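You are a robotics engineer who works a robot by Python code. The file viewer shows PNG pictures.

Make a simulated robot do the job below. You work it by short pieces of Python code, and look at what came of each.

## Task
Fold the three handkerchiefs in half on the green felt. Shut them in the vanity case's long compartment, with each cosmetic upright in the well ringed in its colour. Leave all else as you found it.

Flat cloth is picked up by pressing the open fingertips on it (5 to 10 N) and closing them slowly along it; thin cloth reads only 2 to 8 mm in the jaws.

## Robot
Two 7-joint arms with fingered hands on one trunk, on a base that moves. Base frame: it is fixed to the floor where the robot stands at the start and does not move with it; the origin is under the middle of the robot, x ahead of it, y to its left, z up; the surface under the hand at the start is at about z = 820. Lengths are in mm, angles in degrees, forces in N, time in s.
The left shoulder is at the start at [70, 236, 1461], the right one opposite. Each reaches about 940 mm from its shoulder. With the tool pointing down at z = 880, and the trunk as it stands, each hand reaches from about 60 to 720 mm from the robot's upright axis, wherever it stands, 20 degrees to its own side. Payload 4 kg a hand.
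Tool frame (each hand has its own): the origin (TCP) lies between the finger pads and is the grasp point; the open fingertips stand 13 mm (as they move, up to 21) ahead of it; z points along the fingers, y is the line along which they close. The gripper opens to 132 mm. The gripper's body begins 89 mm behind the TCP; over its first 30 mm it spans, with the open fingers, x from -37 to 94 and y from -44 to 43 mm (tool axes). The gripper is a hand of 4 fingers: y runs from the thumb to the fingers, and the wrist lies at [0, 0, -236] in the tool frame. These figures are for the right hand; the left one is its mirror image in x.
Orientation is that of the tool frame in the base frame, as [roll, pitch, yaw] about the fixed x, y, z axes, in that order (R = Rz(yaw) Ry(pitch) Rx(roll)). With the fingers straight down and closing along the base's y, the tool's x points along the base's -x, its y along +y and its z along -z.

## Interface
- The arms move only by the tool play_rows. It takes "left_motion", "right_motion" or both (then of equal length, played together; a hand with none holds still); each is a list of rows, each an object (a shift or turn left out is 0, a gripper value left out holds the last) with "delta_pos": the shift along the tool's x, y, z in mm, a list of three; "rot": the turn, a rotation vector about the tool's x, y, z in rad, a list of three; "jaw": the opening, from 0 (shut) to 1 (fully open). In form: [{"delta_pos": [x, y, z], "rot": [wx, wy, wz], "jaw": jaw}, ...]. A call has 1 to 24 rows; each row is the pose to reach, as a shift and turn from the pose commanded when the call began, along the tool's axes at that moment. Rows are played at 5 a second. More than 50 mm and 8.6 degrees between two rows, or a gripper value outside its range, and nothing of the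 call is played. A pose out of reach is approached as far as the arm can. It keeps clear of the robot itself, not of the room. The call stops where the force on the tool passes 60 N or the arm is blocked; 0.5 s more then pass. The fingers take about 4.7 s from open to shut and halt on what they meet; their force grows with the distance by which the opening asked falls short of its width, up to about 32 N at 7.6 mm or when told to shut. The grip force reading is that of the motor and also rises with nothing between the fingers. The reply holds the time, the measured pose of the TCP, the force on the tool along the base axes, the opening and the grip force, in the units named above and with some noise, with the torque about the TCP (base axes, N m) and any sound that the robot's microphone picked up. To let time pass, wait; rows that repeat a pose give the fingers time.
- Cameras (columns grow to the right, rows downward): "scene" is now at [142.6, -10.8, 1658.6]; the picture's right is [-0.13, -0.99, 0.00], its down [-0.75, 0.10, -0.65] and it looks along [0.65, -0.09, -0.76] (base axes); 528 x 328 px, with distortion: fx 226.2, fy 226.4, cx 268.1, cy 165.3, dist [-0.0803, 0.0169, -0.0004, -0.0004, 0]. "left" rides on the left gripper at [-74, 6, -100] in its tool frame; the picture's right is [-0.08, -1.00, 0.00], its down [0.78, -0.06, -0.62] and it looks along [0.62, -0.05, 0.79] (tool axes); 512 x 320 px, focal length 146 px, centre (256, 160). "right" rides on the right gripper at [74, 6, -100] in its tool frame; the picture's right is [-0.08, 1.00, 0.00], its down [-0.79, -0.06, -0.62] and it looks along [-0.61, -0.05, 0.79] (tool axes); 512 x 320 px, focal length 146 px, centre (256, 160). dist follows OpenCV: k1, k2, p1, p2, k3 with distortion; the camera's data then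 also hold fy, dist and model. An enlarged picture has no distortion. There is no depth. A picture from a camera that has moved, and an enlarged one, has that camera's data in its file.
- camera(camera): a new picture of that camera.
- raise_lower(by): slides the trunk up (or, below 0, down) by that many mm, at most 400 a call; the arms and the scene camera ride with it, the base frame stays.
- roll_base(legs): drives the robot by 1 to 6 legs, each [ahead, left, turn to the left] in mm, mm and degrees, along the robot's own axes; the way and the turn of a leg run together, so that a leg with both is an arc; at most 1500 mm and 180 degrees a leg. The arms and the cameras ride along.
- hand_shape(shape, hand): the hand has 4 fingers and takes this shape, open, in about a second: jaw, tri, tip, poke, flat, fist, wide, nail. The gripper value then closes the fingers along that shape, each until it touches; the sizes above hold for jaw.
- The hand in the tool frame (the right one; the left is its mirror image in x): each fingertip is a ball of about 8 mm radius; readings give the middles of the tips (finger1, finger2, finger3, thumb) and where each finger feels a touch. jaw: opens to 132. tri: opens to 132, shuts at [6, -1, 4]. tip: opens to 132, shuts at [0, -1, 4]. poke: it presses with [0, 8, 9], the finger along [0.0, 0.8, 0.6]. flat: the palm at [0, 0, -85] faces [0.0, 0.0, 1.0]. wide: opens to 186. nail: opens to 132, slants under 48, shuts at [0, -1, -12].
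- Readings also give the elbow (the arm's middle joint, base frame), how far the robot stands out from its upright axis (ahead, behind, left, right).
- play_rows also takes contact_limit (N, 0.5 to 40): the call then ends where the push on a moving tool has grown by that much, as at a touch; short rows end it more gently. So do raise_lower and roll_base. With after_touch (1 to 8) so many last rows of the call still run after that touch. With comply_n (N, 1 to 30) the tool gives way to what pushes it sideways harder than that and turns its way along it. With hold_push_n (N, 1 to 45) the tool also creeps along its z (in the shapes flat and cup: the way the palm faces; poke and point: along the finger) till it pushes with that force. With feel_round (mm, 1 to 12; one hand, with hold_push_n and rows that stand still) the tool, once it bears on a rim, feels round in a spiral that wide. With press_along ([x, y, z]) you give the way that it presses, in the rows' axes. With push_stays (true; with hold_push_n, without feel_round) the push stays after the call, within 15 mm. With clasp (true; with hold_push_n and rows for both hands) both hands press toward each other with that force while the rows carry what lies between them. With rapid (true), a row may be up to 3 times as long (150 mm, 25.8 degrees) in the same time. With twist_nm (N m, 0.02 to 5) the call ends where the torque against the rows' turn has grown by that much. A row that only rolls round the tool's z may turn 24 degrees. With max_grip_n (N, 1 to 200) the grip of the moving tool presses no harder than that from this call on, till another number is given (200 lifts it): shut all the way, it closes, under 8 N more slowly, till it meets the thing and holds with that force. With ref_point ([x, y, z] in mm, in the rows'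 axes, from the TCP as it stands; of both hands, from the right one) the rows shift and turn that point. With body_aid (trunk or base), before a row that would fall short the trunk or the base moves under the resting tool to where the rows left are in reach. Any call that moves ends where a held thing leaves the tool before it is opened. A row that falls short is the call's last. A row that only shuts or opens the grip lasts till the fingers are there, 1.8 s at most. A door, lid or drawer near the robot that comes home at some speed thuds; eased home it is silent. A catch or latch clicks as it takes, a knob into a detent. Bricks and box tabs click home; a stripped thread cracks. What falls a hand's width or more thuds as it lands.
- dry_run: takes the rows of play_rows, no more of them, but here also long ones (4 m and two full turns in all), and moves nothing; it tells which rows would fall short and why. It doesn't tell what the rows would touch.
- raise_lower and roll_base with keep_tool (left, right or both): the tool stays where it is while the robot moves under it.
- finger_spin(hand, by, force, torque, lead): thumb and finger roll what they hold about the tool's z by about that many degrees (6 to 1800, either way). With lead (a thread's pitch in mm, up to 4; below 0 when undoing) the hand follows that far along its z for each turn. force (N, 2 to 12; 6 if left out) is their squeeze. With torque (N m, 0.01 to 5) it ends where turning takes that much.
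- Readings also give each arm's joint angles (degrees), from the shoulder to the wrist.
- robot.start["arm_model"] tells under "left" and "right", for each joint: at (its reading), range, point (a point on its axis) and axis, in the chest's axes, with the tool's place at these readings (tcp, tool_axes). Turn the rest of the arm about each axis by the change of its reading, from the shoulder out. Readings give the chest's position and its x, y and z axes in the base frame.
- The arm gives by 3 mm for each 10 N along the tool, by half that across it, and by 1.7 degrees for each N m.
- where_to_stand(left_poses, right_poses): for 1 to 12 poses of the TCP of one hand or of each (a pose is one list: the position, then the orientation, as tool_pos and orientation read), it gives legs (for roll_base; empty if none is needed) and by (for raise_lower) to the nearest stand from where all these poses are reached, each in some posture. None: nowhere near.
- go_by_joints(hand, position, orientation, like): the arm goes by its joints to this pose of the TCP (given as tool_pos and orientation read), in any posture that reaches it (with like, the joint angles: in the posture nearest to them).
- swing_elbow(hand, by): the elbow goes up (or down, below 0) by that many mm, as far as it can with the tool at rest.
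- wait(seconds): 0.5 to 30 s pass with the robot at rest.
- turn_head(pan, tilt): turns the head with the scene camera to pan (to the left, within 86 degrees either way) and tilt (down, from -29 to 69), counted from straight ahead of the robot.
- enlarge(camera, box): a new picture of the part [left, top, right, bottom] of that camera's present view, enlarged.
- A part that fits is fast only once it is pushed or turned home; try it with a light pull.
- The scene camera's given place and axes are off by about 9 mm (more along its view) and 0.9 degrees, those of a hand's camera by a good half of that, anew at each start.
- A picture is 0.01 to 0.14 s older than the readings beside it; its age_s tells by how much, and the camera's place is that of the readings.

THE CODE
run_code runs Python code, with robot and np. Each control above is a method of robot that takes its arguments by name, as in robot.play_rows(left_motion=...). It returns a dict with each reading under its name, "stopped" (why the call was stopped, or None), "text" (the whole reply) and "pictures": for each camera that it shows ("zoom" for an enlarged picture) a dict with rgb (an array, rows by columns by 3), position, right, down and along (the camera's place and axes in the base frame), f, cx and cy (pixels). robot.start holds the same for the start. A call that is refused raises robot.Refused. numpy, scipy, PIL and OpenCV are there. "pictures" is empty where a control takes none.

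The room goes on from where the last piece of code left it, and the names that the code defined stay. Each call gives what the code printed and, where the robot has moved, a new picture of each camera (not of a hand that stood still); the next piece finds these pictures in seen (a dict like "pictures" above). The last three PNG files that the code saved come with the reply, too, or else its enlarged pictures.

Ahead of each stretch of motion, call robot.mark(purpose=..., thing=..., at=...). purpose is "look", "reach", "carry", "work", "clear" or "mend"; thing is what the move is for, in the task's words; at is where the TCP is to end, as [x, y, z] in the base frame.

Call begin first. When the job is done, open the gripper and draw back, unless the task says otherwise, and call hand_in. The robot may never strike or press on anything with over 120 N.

Request:
begin()

```text
The code runs in /workdir/runs/start0.
time_s: 0.0
left_tool_pos: [616.2, 265.3, 1188.0]
left_orientation: [179.9, -0.1, 179.7]
left_wrist_force: [0.0, 0.0, 0.0]
left_moment: [0.0, 0.0, 0.0]
left_width: 132.0
left_grasp_force: 0.2
left_shape: jaw
left_fingertips: [[-23.0, 74.2, 5.0], [0.7, 74.0, 5.6], [23.3, 73.8, 5.0], [0.6, -76.2, 3.5]]
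left_joint angles: [114.1, 31.3, -125.5, 81.2, -70.9, 23.4, -132.8]
left_elbow: [360.8, 393.9, 1571.0]
right_tool_pos: [652.4, -241.5, 1094.1]
right_orientation: [179.8, 0.3, -179.7]
right_wrist_force: [0.0, 0.0, 0.0]
right_moment: [0.0, 0.0, 0.0]
right_width: 132.0
right_grasp_force: 0.1
right_shape: jaw
right_fingertips: [[22.6, 73.9, 4.8], [-0.1, 74.0, 5.4], [-22.8, 73.9, 4.3], [0.2, -75.3, 4.3]]
right_joint angles: [38.0, 0.0, 1.5, 77.7, -1.6, -115.2, -90.0]
right_elbow: [309.0, -235.9, 1206.0]
trunk travel left (down, up): [-940.0, 0.0]
robot x, y, heading: [-4.3, -0.3, -0.1]
stands out: [720.0, 290.0, 480.0, 330.0]
chest position: [6.2, 0.5, 1460.4]
chest axes: [[1.0, 0.0, -0.0043], [0.0, 1.0, -0.0005], [0.0043, 0.0005, 1.0]]
head pan, tilt: [-7.7, 49.0]
at 0 s; pictures: scene, right, left
```

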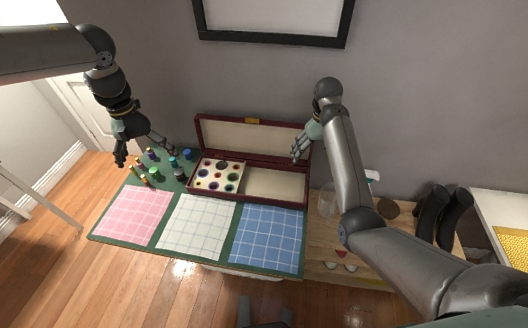

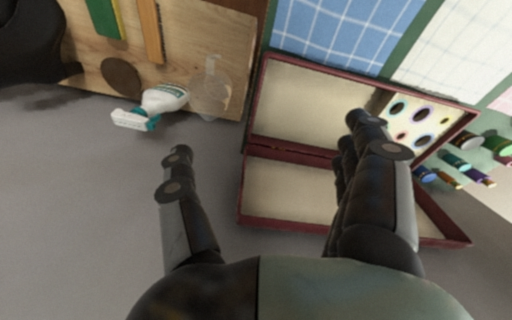

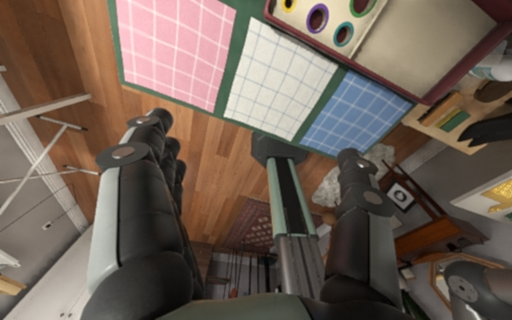

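```python
import numpy as np, cv2, json
from PIL import Image
print(robot.start.keys())
for k,v in robot.start['pictures'].items():
    print(k,{a:(b if a!='rgb' else b.shape) for a,b in v.items()})
print(json.dumps(robot.start['arm_model'])[:4000])
Z={}
def zoom(cam,box,name):
    r=robot.enlarge(camera=cam,box=box)
    p=r['pictures']['zoom']; Z[name]=p
    Image.fromarray(p['rgb']).save(name+'.png')
    print(name,{a:(b if a!='rgb' else b.shape) for a,b in p.items()})
    return p
zoom('scene',[80,100,320,290],'s0')
zoom('scene',[115,135,205,200],'s1')
zoom('scene',[175,140,265,205],'s2')
```

```text
dict_keys(['stopped', 'text', 'time_s', 'left_tool_pos', 'left_orientation', 'left_wrist_force', 'left_moment', 'left_width', 'left_grasp_force', 'left_shape', 'left_fingertips', 'left_joint angles', 'left_elbow', 'right_tool_pos', 'right_orientation', 'right_wrist_force', 'right_moment', 'right_width', 'right_grasp_force', 'right_shape', 'right_fingertips', 'right_joint angles', 'right_elbow', 'trunk travel left (down, up)', 'robot x, y, heading', 'stands out', 'chest position', 'chest axes', 'head pan, tilt', 'pictures', 'arm_model'])
scene {'position': array([ 142.6,  -10.8, 1658.6]), 'right': array([-0.1341, -0.991 ,  0.001 ]), 'down': array([-0.7511,  0.1009, -0.6524]), 'along': array([ 0.6464, -0.0882, -0.7579]), 'f': 226.2, 'cx': 268.1, 'cy': 165.3, 'fy': 226.4, 'dist': array([-0.0803,  0.0169, -0.0004, -0.0004,  0.    ]), 'model': 'radial', 'age_s': 0.125, 'rgb': (328, 528, 3)}
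right {'position': array([ 578.5, -236.2, 1194.2]), 'right': array([0.0727, 0.9974, 0.0037]), 'down': array([ 0.782 , -0.0593,  0.6204]), 'along': array([ 0.619 , -0.0422, -0.7843]), 'f': 145.7, 'cx': 256.0, 'cy': 160.0, 'age_s': 0.1, 'rgb': (320, 512, 3)}
left {'position': array([ 689.5,  270.5, 1287.8]), 'right': array([ 7.260e-02, -9.973e-01, -7.000e-04]), 'down': array([-0.7838, -0.0576,  0.6183]), 'along': array([-0.6167, -0.0443, -0.786 ]), 'f': 145.7, 'cx': 256.0, 'cy': 160.0, 'age_s': 0.107, 'rgb': (320, 512, 3)}
{"left": {"at": [114.11, 31.28, -125.49, 81.2, -70.92, 23.4, -132.78], "range": [[-66.0, 170.0], [-23.0, 147.0], [-147.0, 147.0], [2.0, 144.0], [-84.0, 84.0], [-115.0, 115.0], [-172.0, 172.0]], "point": [[63.7, 161.6, 0.6], [63.7, 234.8, 0.7], [144.9, 288.9, 37.4], [353.8, 393.3, 112.0], [581.2, 242.4, 41.5], [604.6, 263.6, -30.3], [605.0, 263.8, -85.3]], "axis": [[0.0, -1.0, -0.0005], [-0.4124, -0.0004, 0.911], [-0.7785, -0.5191, -0.3527], [0.0611, 0.4966, -0.8658], [-0.6739, -0.6194, -0.4028], [-0.6759, 0.737, -0.0026], [-0.0063, -0.0023, 1.0]], "slides": [false, false, false, false, false, false, false], "tcp": [606.1, 264.2, -266.6], "tool_axes": [[-1.0, 0.0046, -0.0063], [0.0046, 1.0, 0.0023], [0.0063, 0.0023, -1.0]]}, "right": {"at": [38.0, -0.02, 1.51, 77.68, -1.58, -115.16, -90.04], "range": [[-66.0, 170.0], [-23.0, 147.0], [-147.0, 147.0], [2.0, 144.0], [-84.0, 84.0], [-115.0, 115.0], [-172.0, 172.0]], "point": [[63.7, -162.9, 0.5], [63.7, -236.2, 0.5], [128.2, -236.1, -81.4], [303.4, -236.8, -252.9], [569.0, -243.8, -158.7], [639.6, -243.7, -124.4], [640.3, -243.4, -179.4]], "axis": [[0.0, -1.0, -0.0005], [-0.7853, 0.0003, -0.6191], [0.6191, 0.0007, -0.7853], [-0.0205, -0.9996, -0.0171], [0.4373, 0.0064, -0.8993], [0.0043, -1.0, -0.005], [0.0135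, 0.0051, -0.9999]], "slides": [false, false, false, false, false, false, false], "tcp": [642.8, -242.5, -360.7], "tool_axes": [[-0.9999, -0.005, -0.0135], [-0.005, 1.0, 0.005], [0.0135, 0.0051, -0.9999]]}}
s0 {'position': array([ 142.6,  -10.8, 1658.6]), 'right': array([-0.1341, -0.991 ,  0.001 ]), 'down': array([-0.7511,  0.1009, -0.6524]), 'along': array([ 0.6464, -0.0882, -0.7579]), 'f': 365.7, 'cx': 384.2, 'cy': 111.5, 'age_s': 0.125, 'rgb': (328, 528, 3)}
s1 {'position': array([ 142.6,  -10.8, 1658.6]), 'right': array([-0.1341, -0.991 ,  0.001 ]), 'down': array([-0.7511,  0.1009, -0.6524]), 'along': array([ 0.6464, -0.0882, -0.7579]), 'f': 1102.2, 'cx': 805.6, 'cy': 152.6, 'age_s': 0.125, 'rgb': (328, 528, 3)}
s2 {'position': array([ 142.6,  -10.8, 1658.6]), 'right': array([-0.1341, -0.991 ,  0.001 ]), 'down': array([-0.7511,  0.1009, -0.6524]), 'along': array([ 0.6464, -0.0882, -0.7579]), 'f': 1126.5, 'cx': 507.1, 'cy': 127.5, 'age_s': 0.125, 'rgb': (328, 528, 3)}
at 0 s; pictures: s0.png, s1.png, s2.png
```

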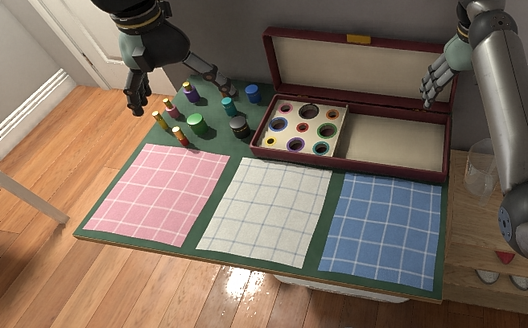

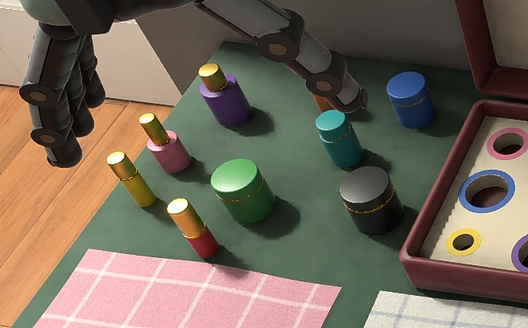

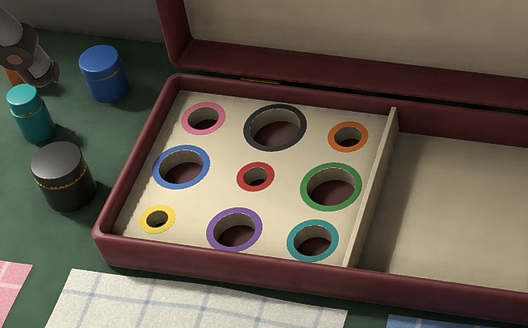

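```python
zoom('scene',[185,105,325,215],'s3')
zoom('right',[230,30,512,260],'r0')
zoom('left',[100,0,440,170],'l0')
```

```text
s3 {'position': array([ 142.6,  -10.8, 1658.6]), 'right': array([-0.1341, -0.991 ,  0.001 ]), 'down': array([-0.7511,  0.1009, -0.6524]), 'along': array([ 0.6464, -0.0882, -0.7579]), 'f': 665.5, 'cx': 303.4, 'cy': 180.0, 'age_s': 0.125, 'rgb': (328, 528, 3)}
r0 {'position': array([ 578.5, -236.2, 1194.2]), 'right': array([0.0727, 0.9974, 0.0037]), 'down': array([ 0.782 , -0.0593,  0.6204]), 'along': array([ 0.619 , -0.0422, -0.7843]), 'f': 202.7, 'cx': 155.8, 'cy': 180.9, 'age_s': 0.1, 'rgb': (320, 512, 3)}
l0 {'position': array([ 689.5,  270.5, 1287.8]), 'right': array([ 7.260e-02, -9.973e-01, -7.000e-04]), 'down': array([-0.7838, -0.0576,  0.6183]), 'along': array([-0.6167, -0.0443, -0.786 ]), 'f': 219.4, 'cx': 234.9, 'cy': 240.9, 'age_s': 0.107, 'rgb': (320, 512, 3)}
at 0 s; pictures: s3.png, r0.png, l0.png
```

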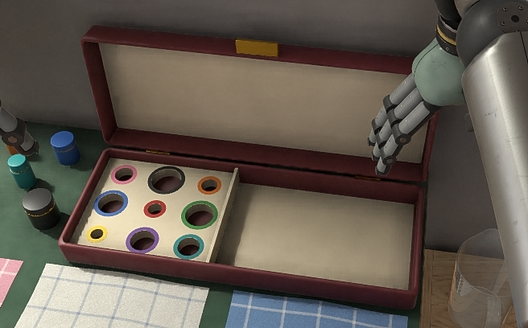

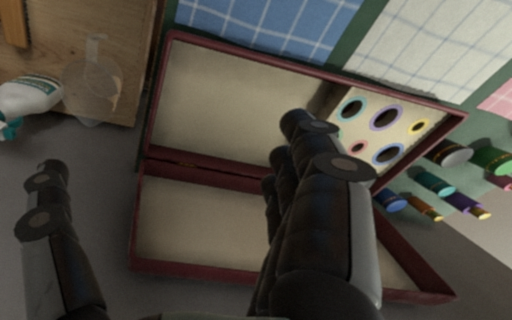

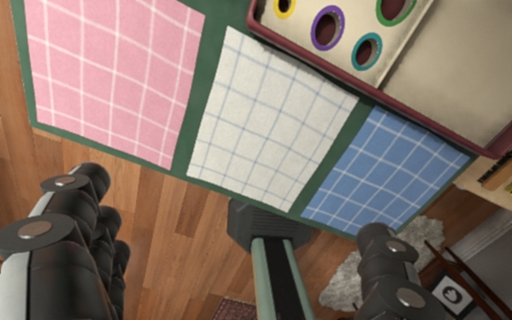

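```python
from scipy.spatial.transform import Rotation as Rot
def ray(p,u,v):
    f=p['f']; fy=p.get('fy',f)
    x=(u-p['cx'])/f; y=(v-p['cy'])/fy
    if p.get('dist') is not None:
        K=np.array([[f,0,p['cx']],[0,fy,p['cy']],[0,0,1]])
        x,y=cv2.undistortPoints(np.array([[[u,v]]],float),K,np.array(p['dist']))[0,0]
    d=np.array(p['right'])*x+np.array(p['down'])*y+np.array(p['along'])
    return np.array(p['position'],float), d/np.linalg.norm(d)
def onz(p,u,v,z):
    o,d=ray(p,u,v); return o+d*(z-o[2])/d[2]
def proj(p,X):
    X=np.atleast_2d(np.array(X,float))-np.array(p['position'])
    c=np.stack([X@p['right'],X@p['down'],X@p['along']],1)
    x=c[:,0]/c[:,2]; y=c[:,1]/c[:,2]
    if p.get('dist') is not None:
        k1,k2,p1,p2,k3=p['dist']; r2=x*x+y*y; g=1+k1*r2+k2*r2**2+k3*r2**3
        x,y=x*g+2*p1*x*y+p2*(r2+2*x*x), y*g+p1*(r2+2*y*y)+2*p2*x*y
    return np.stack([x*p['f']+p['cx'],y*p.get('fy',p['f'])+p['cy']],1)
def tri(*obs):
    A=np.zeros((3,3));b=np.zeros(3);R=[]
    for p,u,v in obs:
        o,d=ray(p,u,v);M=np.eye(3)-np.outer(d,d);A+=M;b+=M@o;R.append((o,M))
    X=np.linalg.solve(A,b)
    return X.round(1),[round(float(np.linalg.norm(M@(X-o))),1) for o,M in R]
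np.set_printoptions(suppress=True,precision=1,linewidth=160)
s0,s1,s2,s3,r0,l0=[Z[k] for k in ['s0','s1','s2','s3','r0','l0']]
for n,a,b in [('pinkFL',(81,228),(36,122)),('pinkFR',(183,247),(171,170)),('pinkBR',(229,156),(205,15)),('wBL',(242,157),(228,26)),('wBR',(332,171),(359,97)),('wFR',(303,268),(288,212)),('wFL',(196,249),(186,175)),('bBL',(345,173),(376,104)),('bBR',(441,182),(472,157)),('bFL',(318,269),(301,215))]:
    print(n,tri((s0,*a),(l0,*b)),onz(s0,*a,820),onz(l0,*b,820))
print('pBL',onz(s0,146,143,820),'bFR',onz(s0,433,291,820))
print('yellow',tri((s2,157,219),(l0,284,5),(r0,418,126)))
print('purple',tri((s2,234,229),(l0,328,27),(r0,387,117)))
print('teal',tri((s2,312,240),(l0,367,51),(r0,352,108)))
print('blue',tri((s2,181,167),(r0,389,154)))
print('red',tri((s2,255,177),(r0,359,147)))
print('case FL top',tri((s3,61,243),(r0,466,112),(l0,249,20)))
print('case FR top',tri((s3,414,295),(r0,170,33)))
print('lid TL',tri((s3,83,37),(r0,455,295)))
print('table FL',tri((s0,74,235),(l0,31,126)))
```

```text
pinkFL (array([584.2, 638.1, 832.5]), [4.3, 4.3]) [592.3 653.4 820. ] [581.9 642.5 820. ]
pinkFR (array([509.4, 396.5, 828.9]), [2.7, 2.7]) [513.1 403.7 820. ] [507.  396.2 820. ]
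pinkBR (array([744.5, 322.6, 837.5]), [4.9, 4.9]) [755.2 334.2 820. ] [748.8 320.1 820. ]
wBL (array([735.5, 288.1, 838.9]), [4.1, 4.1]) [747.1 298.6 820. ] [739.5 285.1 820. ]
wBR (array([664.5,  54.2, 831.5]), [2.4, 2.4]) [669.8  56.8 820. ] [665.3  46.5 820. ]
wFR (array([427. , 126.5, 830.8]), [2.8, 2.8]) [429.4 130.7 820. ] [422.1 120.6 820. ]
wFL (array([500.8, 365.7, 829.5]), [3.1, 3.1]) [504.4 373.3 820. ] [498.1 364.5 820. ]
bBL (array([655.8,  20.1, 830.2]), [3.6, 3.6]) [659.1  23.  820. ] [657.2  11.2 820. ]
bBR (array([ 586.2, -215.4,  838.7]), [2.8, 2.8]) [ 598.9 -222.1  820. ] [ 580.5 -232.4  820. ]
bFL (array([420.9,  93.7, 830.9]), [3.3, 3.3]) [422.8  97.9 820. ] [416.   86.5 820. ]
pBL [831.2 571.8 820. ] bFR [ 344.7 -143.8  820. ]
yellow (array([758.7, 211.7, 860. ]), [2.0, 2.8, 3.0])
purple (array([739.6, 145.8, 860.3]), [0.9, 5.0, 4.9])
teal (array([719.5,  79.3, 859.3]), [0.7, 4.4, 4.6])
blue (array([811.9, 194.9, 861.8]), [2.2, 2.2])
red (array([791.2, 128.3, 862.5]), [1.9, 1.9])
case FL top (array([737.4, 257.5, 872.2]), [3.5, 7.0, 4.7])
case FR top (array([ 590.6, -220.6,  872.9]), [3.3, 3.3])
lid TL (array([ 948.3,  198.9, 1065.3]), [7.6, 7.6])
table FL (array([574.2, 657.3, 822.3]), [2.9, 2.9])
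at 0 s; pictures: none, as the robot has not moved
```

```python
zoom('scene',[170,230,330,328],'s4')
zoom('left',[220,110,420,260],'l1')
zoom('right',[400,110,512,210],'r1')
```

```text
s4 {'position': array([ 142.6,  -10.8, 1658.6]), 'right': array([-0.1, -1. ,  0. ]), 'down': array([-0.8,  0.1, -0.7]), 'along': array([ 0.6, -0.1, -0.8]), 'f': 697.2, 'cx': 323.2, 'cy': -200.8, 'age_s': 0.125, 'rgb': (328, 528, 3)}
l1 {'position': array([ 689.5,  270.5, 1287.8]), 'right': array([ 0.1, -1. , -0. ]), 'down': array([-0.8, -0.1,  0.6]), 'along': array([-0.6, -0. , -0.8]), 'f': 310.8, 'cx': 119.5, 'cy': 106.7, 'age_s': 0.107, 'rgb': (320, 512, 3)}
r1 {'position': array([ 578.5, -236.2, 1194.2]), 'right': array([0.1, 1. , 0. ]), 'down': array([ 0.8, -0.1,  0.6]), 'along': array([ 0.6, -0. , -0.8]), 'f': 466.1, 'cx': -307.2, 'cy': 160.0, 'age_s': 0.1, 'rgb': (320, 512, 3)}
at 0 s; pictures: s4.png, l1.png, r1.png
```

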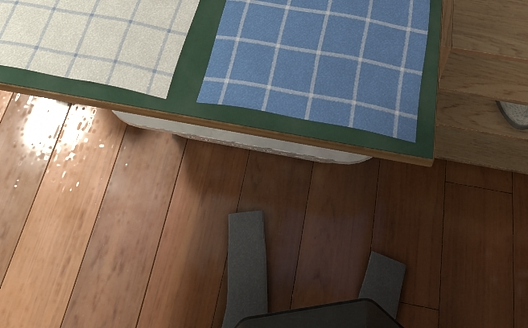

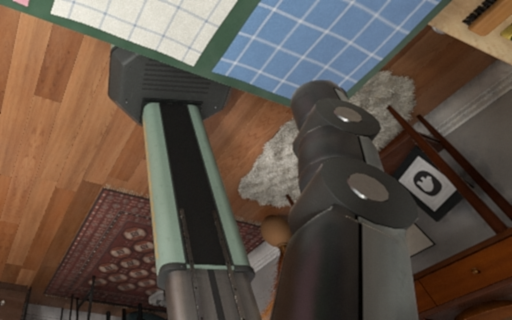

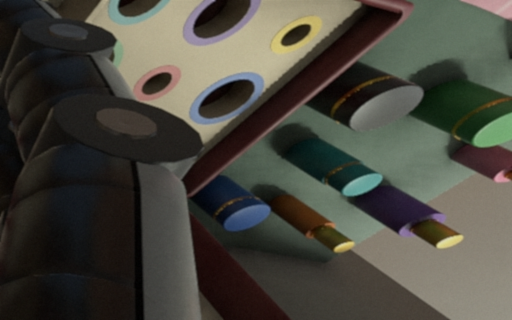

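```python
np.set_printoptions(suppress=True,precision=3,linewidth=160)
s4,l1,r1=Z['s4'],Z['l1'],Z['r1']
for z in (0,50,100,200,300): print(z,onz(s4,245,212,z).round(),onz(s4,388,256,z).round(),onz(s4,120,122,z).round(),onz(s4,365,162,z).round())
print('tops')
print('blue',tri((s1,407,85),(r1,246,217)))
print('teal',tri((s1,332,122),(r1,362,183)))
print('black',tri((s1,365,186),(r1,386,106)))
print('purple',tri((s1,210,70),(r1,449,241)))
print('green',tri((s1,236,176),(r1,497,128)))
for n,u,v in [('blue',413,112),('teal',345,157),('black',376,214),('green',249,205),('purple',233,113),('pink',175,162),('yellow',145,199),('red',206,249)]:
    print(n,onz(s1,u,v,825).round())
print('table BL',onz(s1,222,42,825), tri((s1,222,42),(r1,335,260)))
print('table FR',onz(s4,433,158,825))
```

```text
0 [457. 109.   0.] [ 341. -171.    0.] [671. 376.   0.] [ 517. -155.    0.]
50 [447. 105.  50.] [ 335. -166.   50.] [655. 364.  50.] [ 505. -150.   50.]
100 [438. 102. 100.] [ 329. -161.  100.] [639. 353. 100.] [ 494. -146.  100.]
200 [419.  95. 200.] [ 317. -151.  200.] [607. 329. 200.] [ 472. -137.  200.]
300 [400.  87. 300.] [ 305. -142.  300.] [575. 306. 300.] [ 449. -129.  300.]
tops
blue (array([942. , 275. , 879.1]), [3.3, 3.3])
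teal (array([895.7, 337.9, 886.1]), [2.4, 2.4])
black (array([815.5, 298.9, 881.7]), [2.5, 2.5])
purple (array([968.5, 459.2, 898.5]), [3.1, 3.1])
green (array([849.5, 420.5, 875.4]), [2.0, 2.0])
blue [962. 286. 825.]
teal [909. 347. 825.]
black [832. 308. 825.]
green [859. 430. 825.]
purple [985. 469. 825.]
pink [925. 513. 825.]
yellow [880. 530. 825.]
red [811. 459. 825.]
table BL [1096.264  502.132  825.   ] (array([1070.6,  490.5,  841.4]), [4.6, 4.6])
table FR [ 324.601 -157.43   825.   ]
at 0 s; pictures: none, as the robot has not moved
```

```python
robot.mark(purpose='look',thing='floor in front of the table',at=[616,265,1188])
r=robot.turn_head(pan=8,tilt=69)
print(r['text'])
zoom('scene',[130,100,420,300],'s5')
```

```text
time_s: 1.2
left_tool_pos: [615.8, 265.1, 1188.0]
left_orientation: [179.9, -0.2, 179.7]
left_wrist_force: [0.0, -0.1, -0.1]
left_moment: [0.02, 0.0, 0.0]
left_width: 132.0
left_grasp_force: 0.1
left_shape: jaw
left_fingertips: [[-23.0, 74.2, 5.0], [0.7, 74.0, 5.6], [23.3, 73.8, 5.0], [0.6, -76.2, 3.5]]
left_joint angles: [114.1, 31.3, -125.5, 81.3, -71.0, 23.4, -132.8]
left_elbow: [360.0, 394.0, 1571.0]
right_tool_pos: [652.7, -242.0, 1094.2]
right_orientation: [179.8, 0.2, -179.7]
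right_wrist_force: [-0.2, 0.1, 0.1]
right_moment: [0.0, -0.03, 0.0]
right_width: 132.0
right_grasp_force: 0.0
right_shape: jaw
right_fingertips: [[22.6, 73.9, 4.8], [-0.1, 74.0, 5.4], [-22.8, 73.9, 4.3], [0.2, -75.3, 4.3]]
right_joint angles: [38.1, 0.0, 1.5, 77.5, -1.6, -115.2, -90.0]
right_elbow: [309.1, -235.9, 1207.1]
trunk travel left (down, up): [-940.0, 0.0]
robot x, y, heading: [-4.3, -0.3, -0.1]
stands out: [720.0, 290.0, 480.0, 330.0]
chest position: [6.2, 0.4, 1460.4]
chest axes: [[1.0, 0.0, -0.0043], [0.0, 1.0, -0.0004], [0.0043, 0.0004, 1.0]]
head pan, tilt: [7.9, 68.7]
s5 {'position': array([ 117.1,    9. , 1633.2]), 'right': array([ 0.137, -0.991, -0.   ]), 'down': array([-0.925, -0.128, -0.359]), 'along': array([ 0.356,  0.049, -0.933]), 'f': 351.6, 'cx': 251.6, 'cy': 105.7, 'age_s': 0.121, 'rgb': (328, 528, 3)}
at 1 s; pictures: scene, s5.png
```

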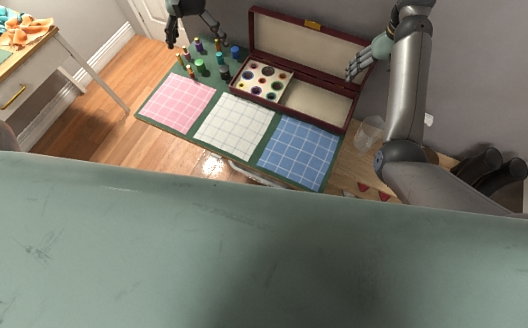

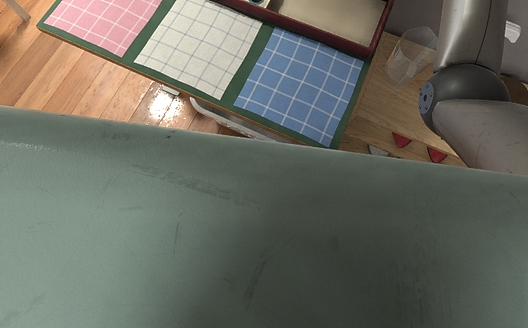

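```python
r=robot.turn_head(pan=8,tilt=48)
zoom('scene',[210,240,420,328],'s6')
zoom('scene',[0,120,260,328],'s7')
```

```text
s6 {'position': array([ 143.6,   13. , 1660.2]), 'right': array([ 0.14, -0.99, -0.  ]), 'down': array([-0.738, -0.104, -0.666]), 'along': array([ 0.66 ,  0.093, -0.746]), 'f': 532.8, 'cx': 143.0, 'cy': -108.1, 'age_s': 0.127, 'rgb': (328, 528, 3)}
s7 {'position': array([ 143.6,   13. , 1660.2]), 'right': array([ 0.14, -0.99, -0.  ]), 'down': array([-0.738, -0.104, -0.666]), 'along': array([ 0.66 ,  0.093, -0.746]), 'f': 324.0, 'cx': 426.6, 'cy': 70.7, 'age_s': 0.127, 'rgb': (328, 528, 3)}
at 2 s; pictures: scene, s6.png, s7.png
```

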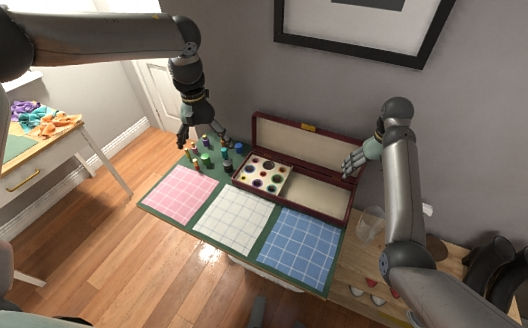

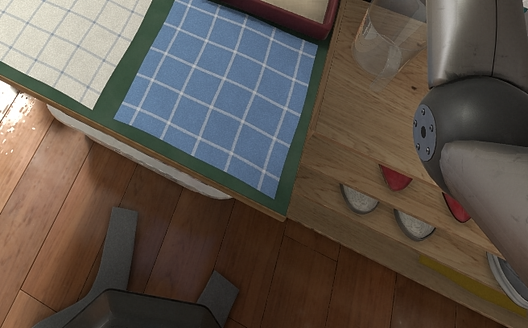

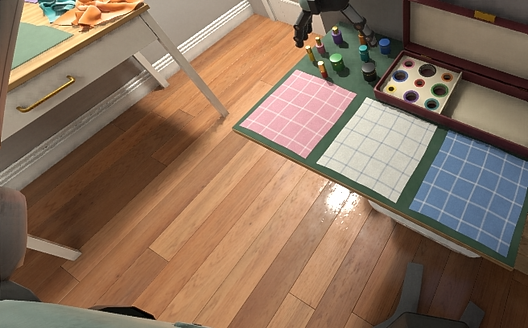

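```python
from scipy.optimize import least_squares
AM=robot.start['arm_model']
def fk(hand,q):
    m=AM[hand]; R=np.eye(3); t=np.zeros(3); pts=[]
    for i in range(7):
        p=np.array(m['point'][i]); ax=np.array(m['axis'][i]); ax=ax/np.linalg.norm(ax)
        pts.append(R@p+t)
        Ri=Rot.from_rotvec(ax*np.radians(q[i]-m['at'][i])).as_matrix()
        t=R@(p-Ri@p)+t; R=R@Ri
    return R@np.array(m['tcp'])+t, R@np.array(m['tool_axes']).T, pts
for h in ('left','right'):
    p,R,pts=fk(h,np.zeros(7)); print(h,p.round(),R.round(2),np.array(pts).round(),sep='\n')
def ik(hand,p,R,q0,w=0.02):
    rg=np.array(AM[hand]['range'])
    def f(q):
        pp,RR,_=fk(hand,q)
        return np.r_[pp-p,Rot.from_matrix(RR.T@R).as_rotvec()*300,w*(q-q0)]
    s=least_squares(f,np.clip(q0,rg[:,0]+1,rg[:,1]-1),bounds=(rg[:,0],rg[:,1]))
    return s.x,np.linalg.norm(s.fun[:6])
def frame(z,y):
    z=np.array(z,float);z/=np.linalg.norm(z);y=np.array(y,float);y-=z*(y@z);y/=np.linalg.norm(y)
    return np.stack([np.cross(y,z),y,z],1)
# robot-relative test: x ahead, y left, z rel. chest
for hz in (1460,1360):
  print('chest',hz)
  for name,y,qr,ql in [('fingers far',[1,0,0],[20,20,0,70,0,-90,0],[20,20,0,70,0,-90,0]),('fingers near',[-1,0,0],[20,40,0,70,0,-90,-150],[20,40,0,70,0,-90,-150])]:
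    for c in (-288,0,288):
        a,e=ik('right',np.array([400,c-95,840-hz]),frame([0,0,-1],y),np.array(qr,float))
        b,e2=ik('left',np.array([400,c+95,840-hz]),frame([0,0,-1],y),np.array(ql,float))
        print(name,c,a.round(),round(e,1),b.round(),round(e2,1))
print('rack',onz(s4,440,162,0),onz(Z['s6'],290,225,0),onz(Z['s6'],480,328,0))
```

```text
left
[  68.  235. -942.]
[[ 0.  1.  0.]
 [ 1. -0.  0.]
 [ 0.  0. -1.]]
[[  64.  162.    1.]
 [  64.  235.    1.]
 [  64.  235. -104.]
 [  97.  235. -347.]
 [  66.  235. -627.]
 [  67.  235. -705.]
 [  67.  235. -760.]]
right
[  68. -236. -942.]
[[-0.  1.  0.]
 [ 1.  0.  0.]
 [ 0.  0. -1.]]
[[  64. -163.    0.]
 [  64. -236.    0.]
 [  64. -236. -104.]
 [  97. -236. -347.]
 [  66. -236. -627.]
 [  67. -236. -706.]
 [  67. -236. -761.]]
chest 1460
fingers far -288 [ -4.  -1.  25.  93.  -9. -89. -16.] 0.0 [ 19. -23. -48.  50.   3. -79.  49.] 0.0
fingers far 0 [ -4.   2. -25.  93.   9. -89.  16.] 0.0 [ -4.   2. -24.  93.   9. -89.  16.] 0.0
fingers far 288 [ 19. -23. -48.  50.   1. -79.  50.] 0.0 [ -3.  -1.  26.  93.  -9. -89. -16.] 0.0
fingers near -288 [  -2.   -0.   31.   91.  -39.  -89. -172.] 0.0 [  19.  -23.  -48.   50.    3.  -79. -131.] 0.0
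fingers near 0 [  -4.    2.  -21.   93.   -6.  -89. -152.] 0.0 [  -4.    2.  -21.   93.   -7.  -89. -152.] 0.0
fingers near 288 [  19.  -23.  -48.   50.    2.  -79. -130.] 0.0 [  -2.   -0.   31.   90.  -39.  -89. -172.] 0.0
chest 1360
fingers far -288 [  -3.   -1.   24.  108.   -0. -105.  -23.] 0.0 [ 18. -21. -53.  69.  18. -97.  38.] 0.0
fingers far 0 [  -2.    3.  -26.  109.    7. -105.   19.] 0.0 [  -3.    3.  -26.  109.    7. -105.   19.] 0.0
fingers far 288 [ 18. -21. -53.  69.  18. -97.  38.] 0.0 [  -3.   -1.   24.  108.   -0. -105.  -24.] 0.0
fingers near -288 [  11.  -14.   50.  104.  -59. -110. -172.] 0.0 [  17.  -21.  -49.   70.    4.  -97. -131.] 0.0
fingers near 0 [  -3.    1.  -23.  109.   -0. -105. -157.] 0.0 [  -3.    1.  -22.  109.   -0. -105. -157.] 0.0
fingers near 288 [  17.  -21.  -50.   70.    4.  -97. -131.] 0.0 [  11.  -14.   51.  104.  -59. -110. -172.] 0.0
rack [ 494.943 -315.719    0.   ] [ 482.085 -336.871    0.   ] [ 329.085 -781.88     0.   ]
at 2 s; pictures: none, as the robot has not moved
```

```python
TH=np.radians(-17.3); O=np.array([325.,-157.,0])
def setT(th,o):
    global TH,O,EA,EB,EZ,RT
    TH=th;O=np.array(o,float)
    EA=np.array([np.cos(TH),np.sin(TH),0]);EB=np.array([-np.sin(TH),np.cos(TH),0]);EZ=np.array([0,0,1.]);RT=np.stack([EA,EB,EZ],1)
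setT(TH,O)
def W(a,b=None,z=None):
    v=np.array(a,float) if b is None else np.array([a,b,z],float)
    return O+v@RT.T
def T(X): return (np.array(X,float)-O)@RT
LAST={'r':r}
def show(r,hands=('left','right')):
    LAST['r']=r
    print('t',r['time_s'],'stopped',r['stopped'],'base',r['robot x, y, heading'],'chest z',r['chest position'][2])
    for h in hands:
        print(' ',h,'T',T(r[h+'_tool_pos']).round(1),'rpy',r[h+'_orientation'],'F',(np.array(r[h+'_wrist_force'])@RT).round(1),'w',r[h+'_width'],'g',r[h+'_grasp_force'],'q',np.round(r[h+'_joint angles']))
    known=('time_s','left_','right_','trunk travel','robot x','stands out','chest','head pan')
    for l in r['text'].split('\n'):
        if not l.startswith(known) or 'touch' in l: print('   >',l)
def drive_to(a,b,**kw):
    x,y,hd=LAST['r']['robot x, y, heading']; h=np.radians(hd)
    d=W(a,b,0)[:2]-[x,y]; dt=TH-h
    # legs are along the robot's own axes, a leg with a turn is an arc
    c,s=np.cos(h+dt/2),np.sin(h+dt/2); k=1 if abs(dt)<1e-4 else (dt/2)/np.sin(dt/2)
    leg=[float(k*(c*d[0]+s*d[1])),float(k*(-s*d[0]+c*d[1])),float(np.degrees(dt))]
    print('leg',np.round(leg,1))
    r=robot.roll_base(legs=[leg],**kw); show(r); print('base T',T(r['robot x, y, heading'][:2]+[0]).round()); return r
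PICS={'start_'+k:v for k,v in robot.start['pictures'].items()}
robot.mark(purpose='reach',thing='blue handkerchief',at=W(387,49,1094).tolist())
r=drive_to(-265,290)
```

```text
leg [131.  222.1 -17.2]
t 5.0 stopped None base [163.8, 201.2, -17.0] chest z 1460.2
  left T [ 354.8  565.9 1187.3] rpy [180.0, -0.3, 162.7] F [ 0.   0.5 -0.3] w 132.0 g 0.0 q [ 114.   31. -126.   81.  -71.   24. -133.]
  right T [ 393.    59.1 1094. ] rpy [179.9, 0.2, 163.3] F [ 0.2 -0.3 -0.3] w 132.0 g 0.0 q [  38.    0.    2.   78.   -2. -115.  -90.]
base T [-260.  294.    0.]
at 5 s; pictures: scene, right, left
```

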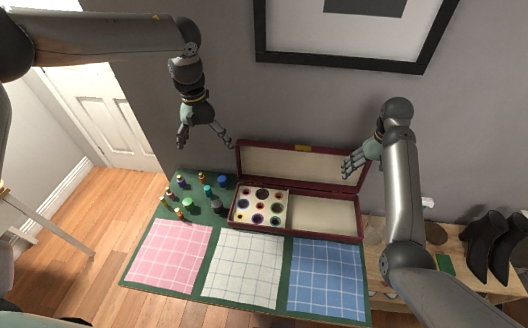

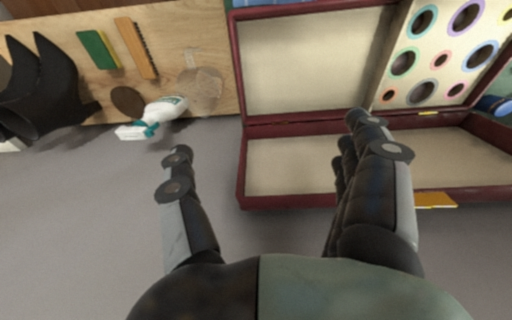

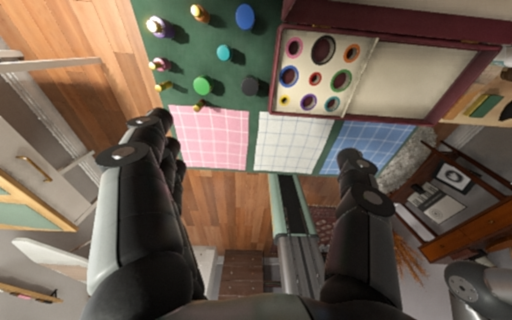

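```python
PICS.update({'A_'+k:v for k,v in seen.items()})
RA=LAST['r']
def zoom(cam,box,name,up=2):
    r=robot.enlarge(camera=cam,box=[int(v) for v in box])
    p=dict(r['pictures']['zoom']); p['cam']=cam; Z[name]=p
    im=p['rgb']
    if up!=1: im=cv2.resize(im,None,fx=up,fy=up,interpolation=cv2.INTER_CUBIC)
    Image.fromarray(im).save(name+'.png')
    return p
zoom('scene',[150,165,240,225],'a_cos')
zoom('scene',[222,178,310,232],'a_wells')
zoom('left',[135,0,275,120],'al_cos')
```

```text
at 5 s; pictures: a_cos.png, a_wells.png, al_cos.png
```

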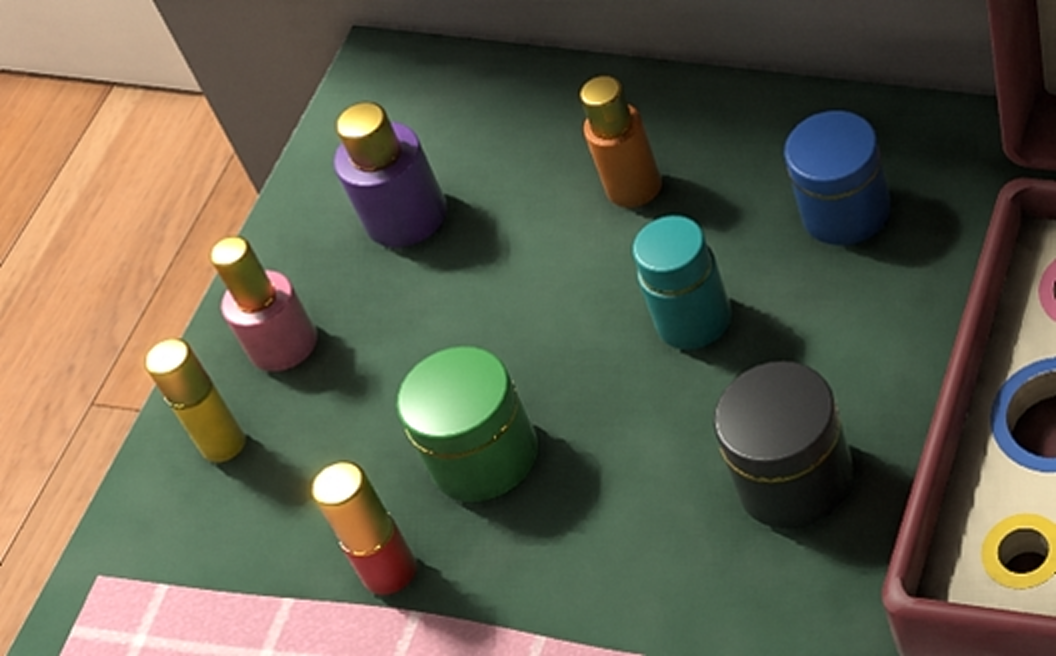

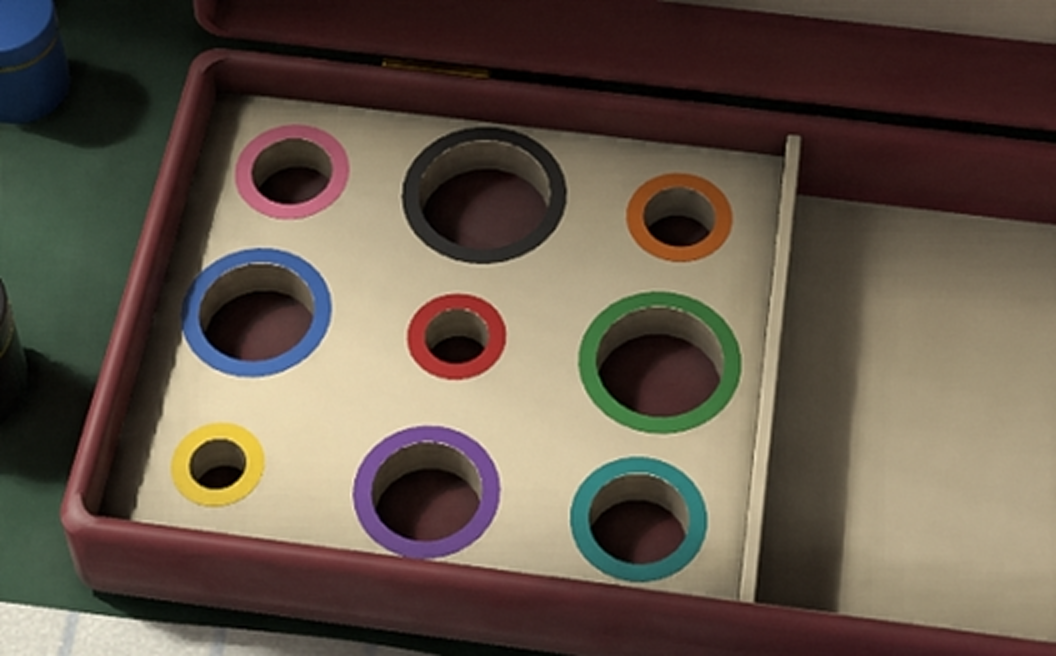

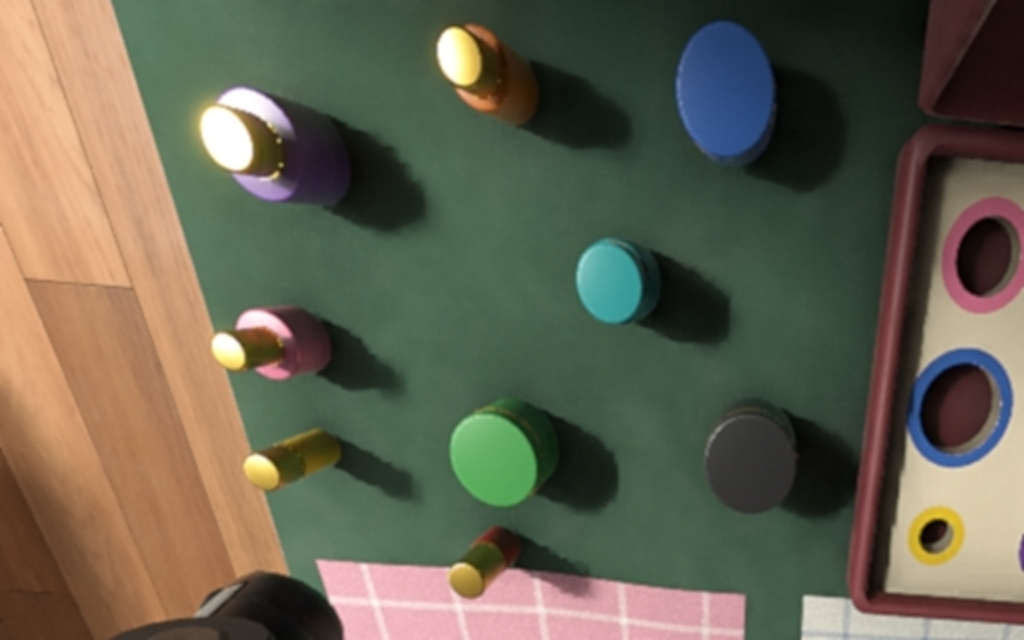

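```python
zoom('left',[265,20,385,120],'al_wells')
zoom('right',[365,0,512,120],'ar_wells')
zoom('scene',[115,210,380,328],'a_cloth')
```

```text
at 5 s; pictures: al_wells.png, ar_wells.png, a_cloth.png
```

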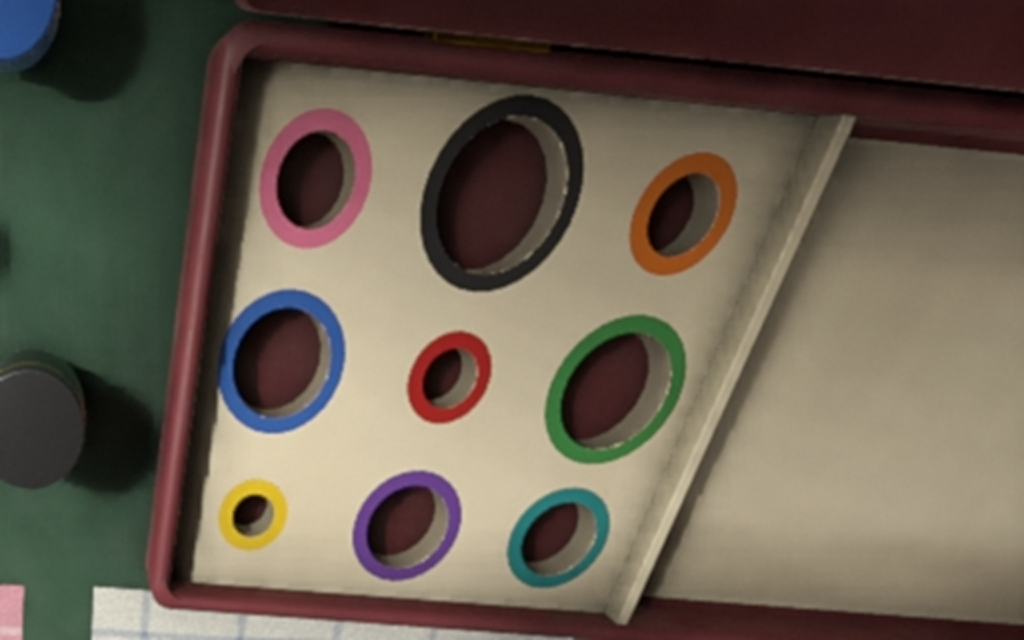

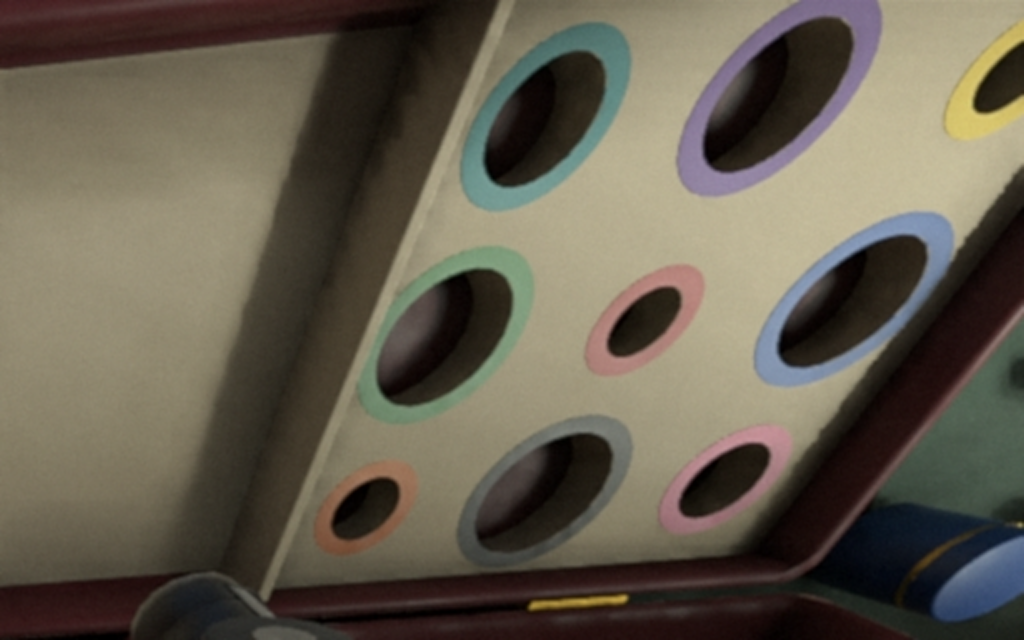

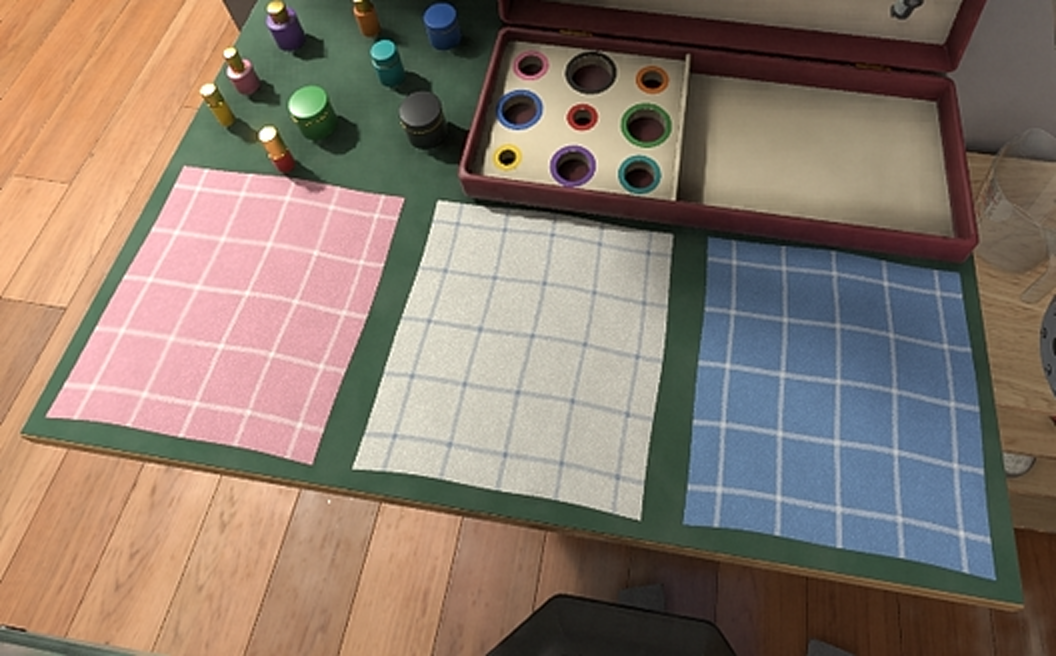

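```python
from scipy.ndimage import map_coordinates, gaussian_filter
for k in ['s0','s1','s2','s3','s4']: Z[k]=dict(Z[k],cam='scene')
for k in ['r0','r1']: Z[k]=dict(Z[k],cam='right')
for k in ['l0','l1']: Z[k]=dict(Z[k],cam='left')
def h2(u,v): return ((u+.5)/2-.5,(v+.5)/2-.5)   # from 2x display to picture px
def samp(p,X):
    uv=proj(p,X); im=p['rgb'].astype(float)
    ok=(uv[:,0]>0)&(uv[:,0]<im.shape[1]-1)&(uv[:,1]>0)&(uv[:,1]<im.shape[0]-1)
    return np.stack([map_coordinates(im[...,c],[uv[:,1],uv[:,0]],order=1,mode='nearest') for c in range(3)],1),ok
def fitcirc(p,c,r,win=(3,2,1.2),angs=None):
    c=np.array(c,float)
    ang=np.linspace(0,2*np.pi,72,endpoint=False) if angs is None else angs
    for w in win:
        rs=np.arange(r-w,r+w+.01,.1); P=[]
        for t in ang:
            d=np.array([np.cos(t),np.sin(t),0]); X=c+rs[:,None]*d
            v,ok=samp(p,X)
            if not ok.all(): continue
            g=np.linalg.norm(np.gradient(gaussian_filter(v,(3,0)),axis=0),axis=1)
            i=g.argmax()
            if 1<i<len(rs)-2:
                ww=np.clip(g-0.6*g[i],0,None); P.append(c+d*(ww@rs/ww.sum()))
        if len(P)<15: return None
        P=np.array(P)[:,:2]
        s=least_squares(lambda x:np.linalg.norm(P-x[:2],axis=1)-x[2],[c[0],c[1],r],loss='cauchy',f_scale=.3)
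        c[:2]=s.x[:2]; r=s.x[2]
    return c,r,float(np.median(np.abs(s.fun))),len(P)
cols=['pink','black','orange','blue','red','green','yellow','purple','teal']
G={'a_wells':[h2(*x) for x in [(293,171),(484,194),(679,217),(257,312),(456,336),(660,362),(218,464),(427,491),(639,518)]],
   'al_wells':[h2(*x) for x in [(316,178),(502,195),(683,215),(282,362),(449,377),(615,391),(253,514),(407,526),(558,538)]],
   'ar_wells':[h2(*x) for x in [(725,480),(545,491),(365,508),(852,303),(644,321),(446,337),(1003,78),(778,97),(546,119)]],
   's2':[(203,118),(275,127),(348,136),(181,167),(255,177),(331,187),(157,219),(234,229),(312,240)],
   'l0':[None,None,None,None,None,(396,4),(284,5),(328,27),(367,51)],
   'r0':[None,None,None,(389,154),(359,147),None,(418,126),(387,117),(352,108)]}
r_out=dict(zip(cols,[20.5,29.5,19,26.5,17.5,28.5,16,25,23]))
OBS=[]
for n,L in G.items():
    for c,uv in zip(cols,L):
        if uv is None: continue
        p=Z[n]; f=fitcirc(p,onz(p,*uv,855),r_out[c])
        if f is None: print(n,c,'fail'); continue
        print(n,c,T(f[0]).round(1),round(f[1],1),round(f[2],2),f[3])
        if f[2]<0.4: OBS.append((n,'w_'+c,proj(p,f[0])[0],0.4))
```

```text
a_wells pink [427.8 486.7 855. ] 20.8 0.08 72
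a_wells black [428.3 416.1 855. ] 29.7 0.06 72
a_wells orange [428.6 345.3 855. ] 19.0 0.06 72
a_wells blue [368.  486.6 855. ] 26.1 0.07 72
a_wells red [368.4 415.9 855. ] 17.2 0.05 72
a_wells green [368.7 345.1 855. ] 28.0 0.04 72
a_wells yellow [308.  486.4 855. ] 15.7 0.06 72
a_wells purple [308.4 415.7 855. ] 24.4 0.04 72
a_wells teal [308.8 345.  855. ] 22.6 0.04 72
al_wells pink [429.4 481.4 855. ] 20.4 0.04 72
al_wells black [429.7 411.6 855. ] 29.1 0.05 72
al_wells orange [429.9 341.8 855. ] 18.6 0.04 72
al_wells blue [370.1 481.1 855. ] 25.6 0.06 72
al_wells red [370.3 411.3 855. ] 16.6 0.05 72
al_wells green [370.6 341.4 855. ] 27.4 0.05 72
al_wells yellow [310.7 480.9 855. ] 15.1 0.03 72
al_wells purple [310.9 410.9 855. ] 23.9 0.05 72
al_wells teal [311.1 341.  855. ] 22.1 0.04 72
ar_wells pink [424.6 489.9 855. ] 20.3 0.1 72
ar_wells black [424.9 419.1 855. ] 29.4 0.12 72
ar_wells orange [425.5 349.4 855. ] 18.7 0.1 72
ar_wells blue [365.5 488.5 855. ] 25.9 0.19 72
ar_wells red [366.3 418.5 855. ] 17.1 0.12 72
ar_wells green [367. 349. 855.] 27.5 0.14 72
ar_wells yellow [306.8 488.2 855. ] 15.3 0.06 39
ar_wells purple [307.4 418.3 855. ] 24.2 0.1 58
ar_wells teal [308.4 348.5 855. ] 22.2 0.14 72
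s2 pink [428.2 486.1 855. ] 20.8 0.09 72
s2 black [428.6 415.7 855. ] 29.7 0.09 72
s2 orange [429.1 345.2 855. ] 19.0 0.11 72
s2 blue [368.4 486.1 855. ] 26.1 0.08 72
s2 red [368.9 415.6 855. ] 17.2 0.07 72
s2 green [369.3 345.  855. ] 27.9 0.06 72
s2 yellow [308.5 485.8 855. ] 15.7 0.09 72
s2 purple [309.1 415.5 855. ] 24.3 0.1 72
s2 teal [309.4 344.9 855. ] 22.6 0.08 72
l0 green [360.5 337.6 855. ] 25.5 0.36 43
l0 yellow [309.9 480.3 855. ] 14.9 0.04 40
l0 purple [310.2 410.7 855. ] 23.5 0.04 72
l0 teal [310.4 341.2 855. ] 21.8 0.04 72
r0 blue [361.5 490.  855. ] 25.6 0.19 72
r0 red [361.  418.5 855. ] 14.4 0.17 72
r0 yellow [302.8 485.2 855. ] 15.2 0.09 72
r0 purple [303.3 414.7 855. ] 24.2 0.12 72
r0 teal [304.  345.1 855. ] 22.1 0.08 72
at 5 s; pictures: none, as the robot has not moved
```

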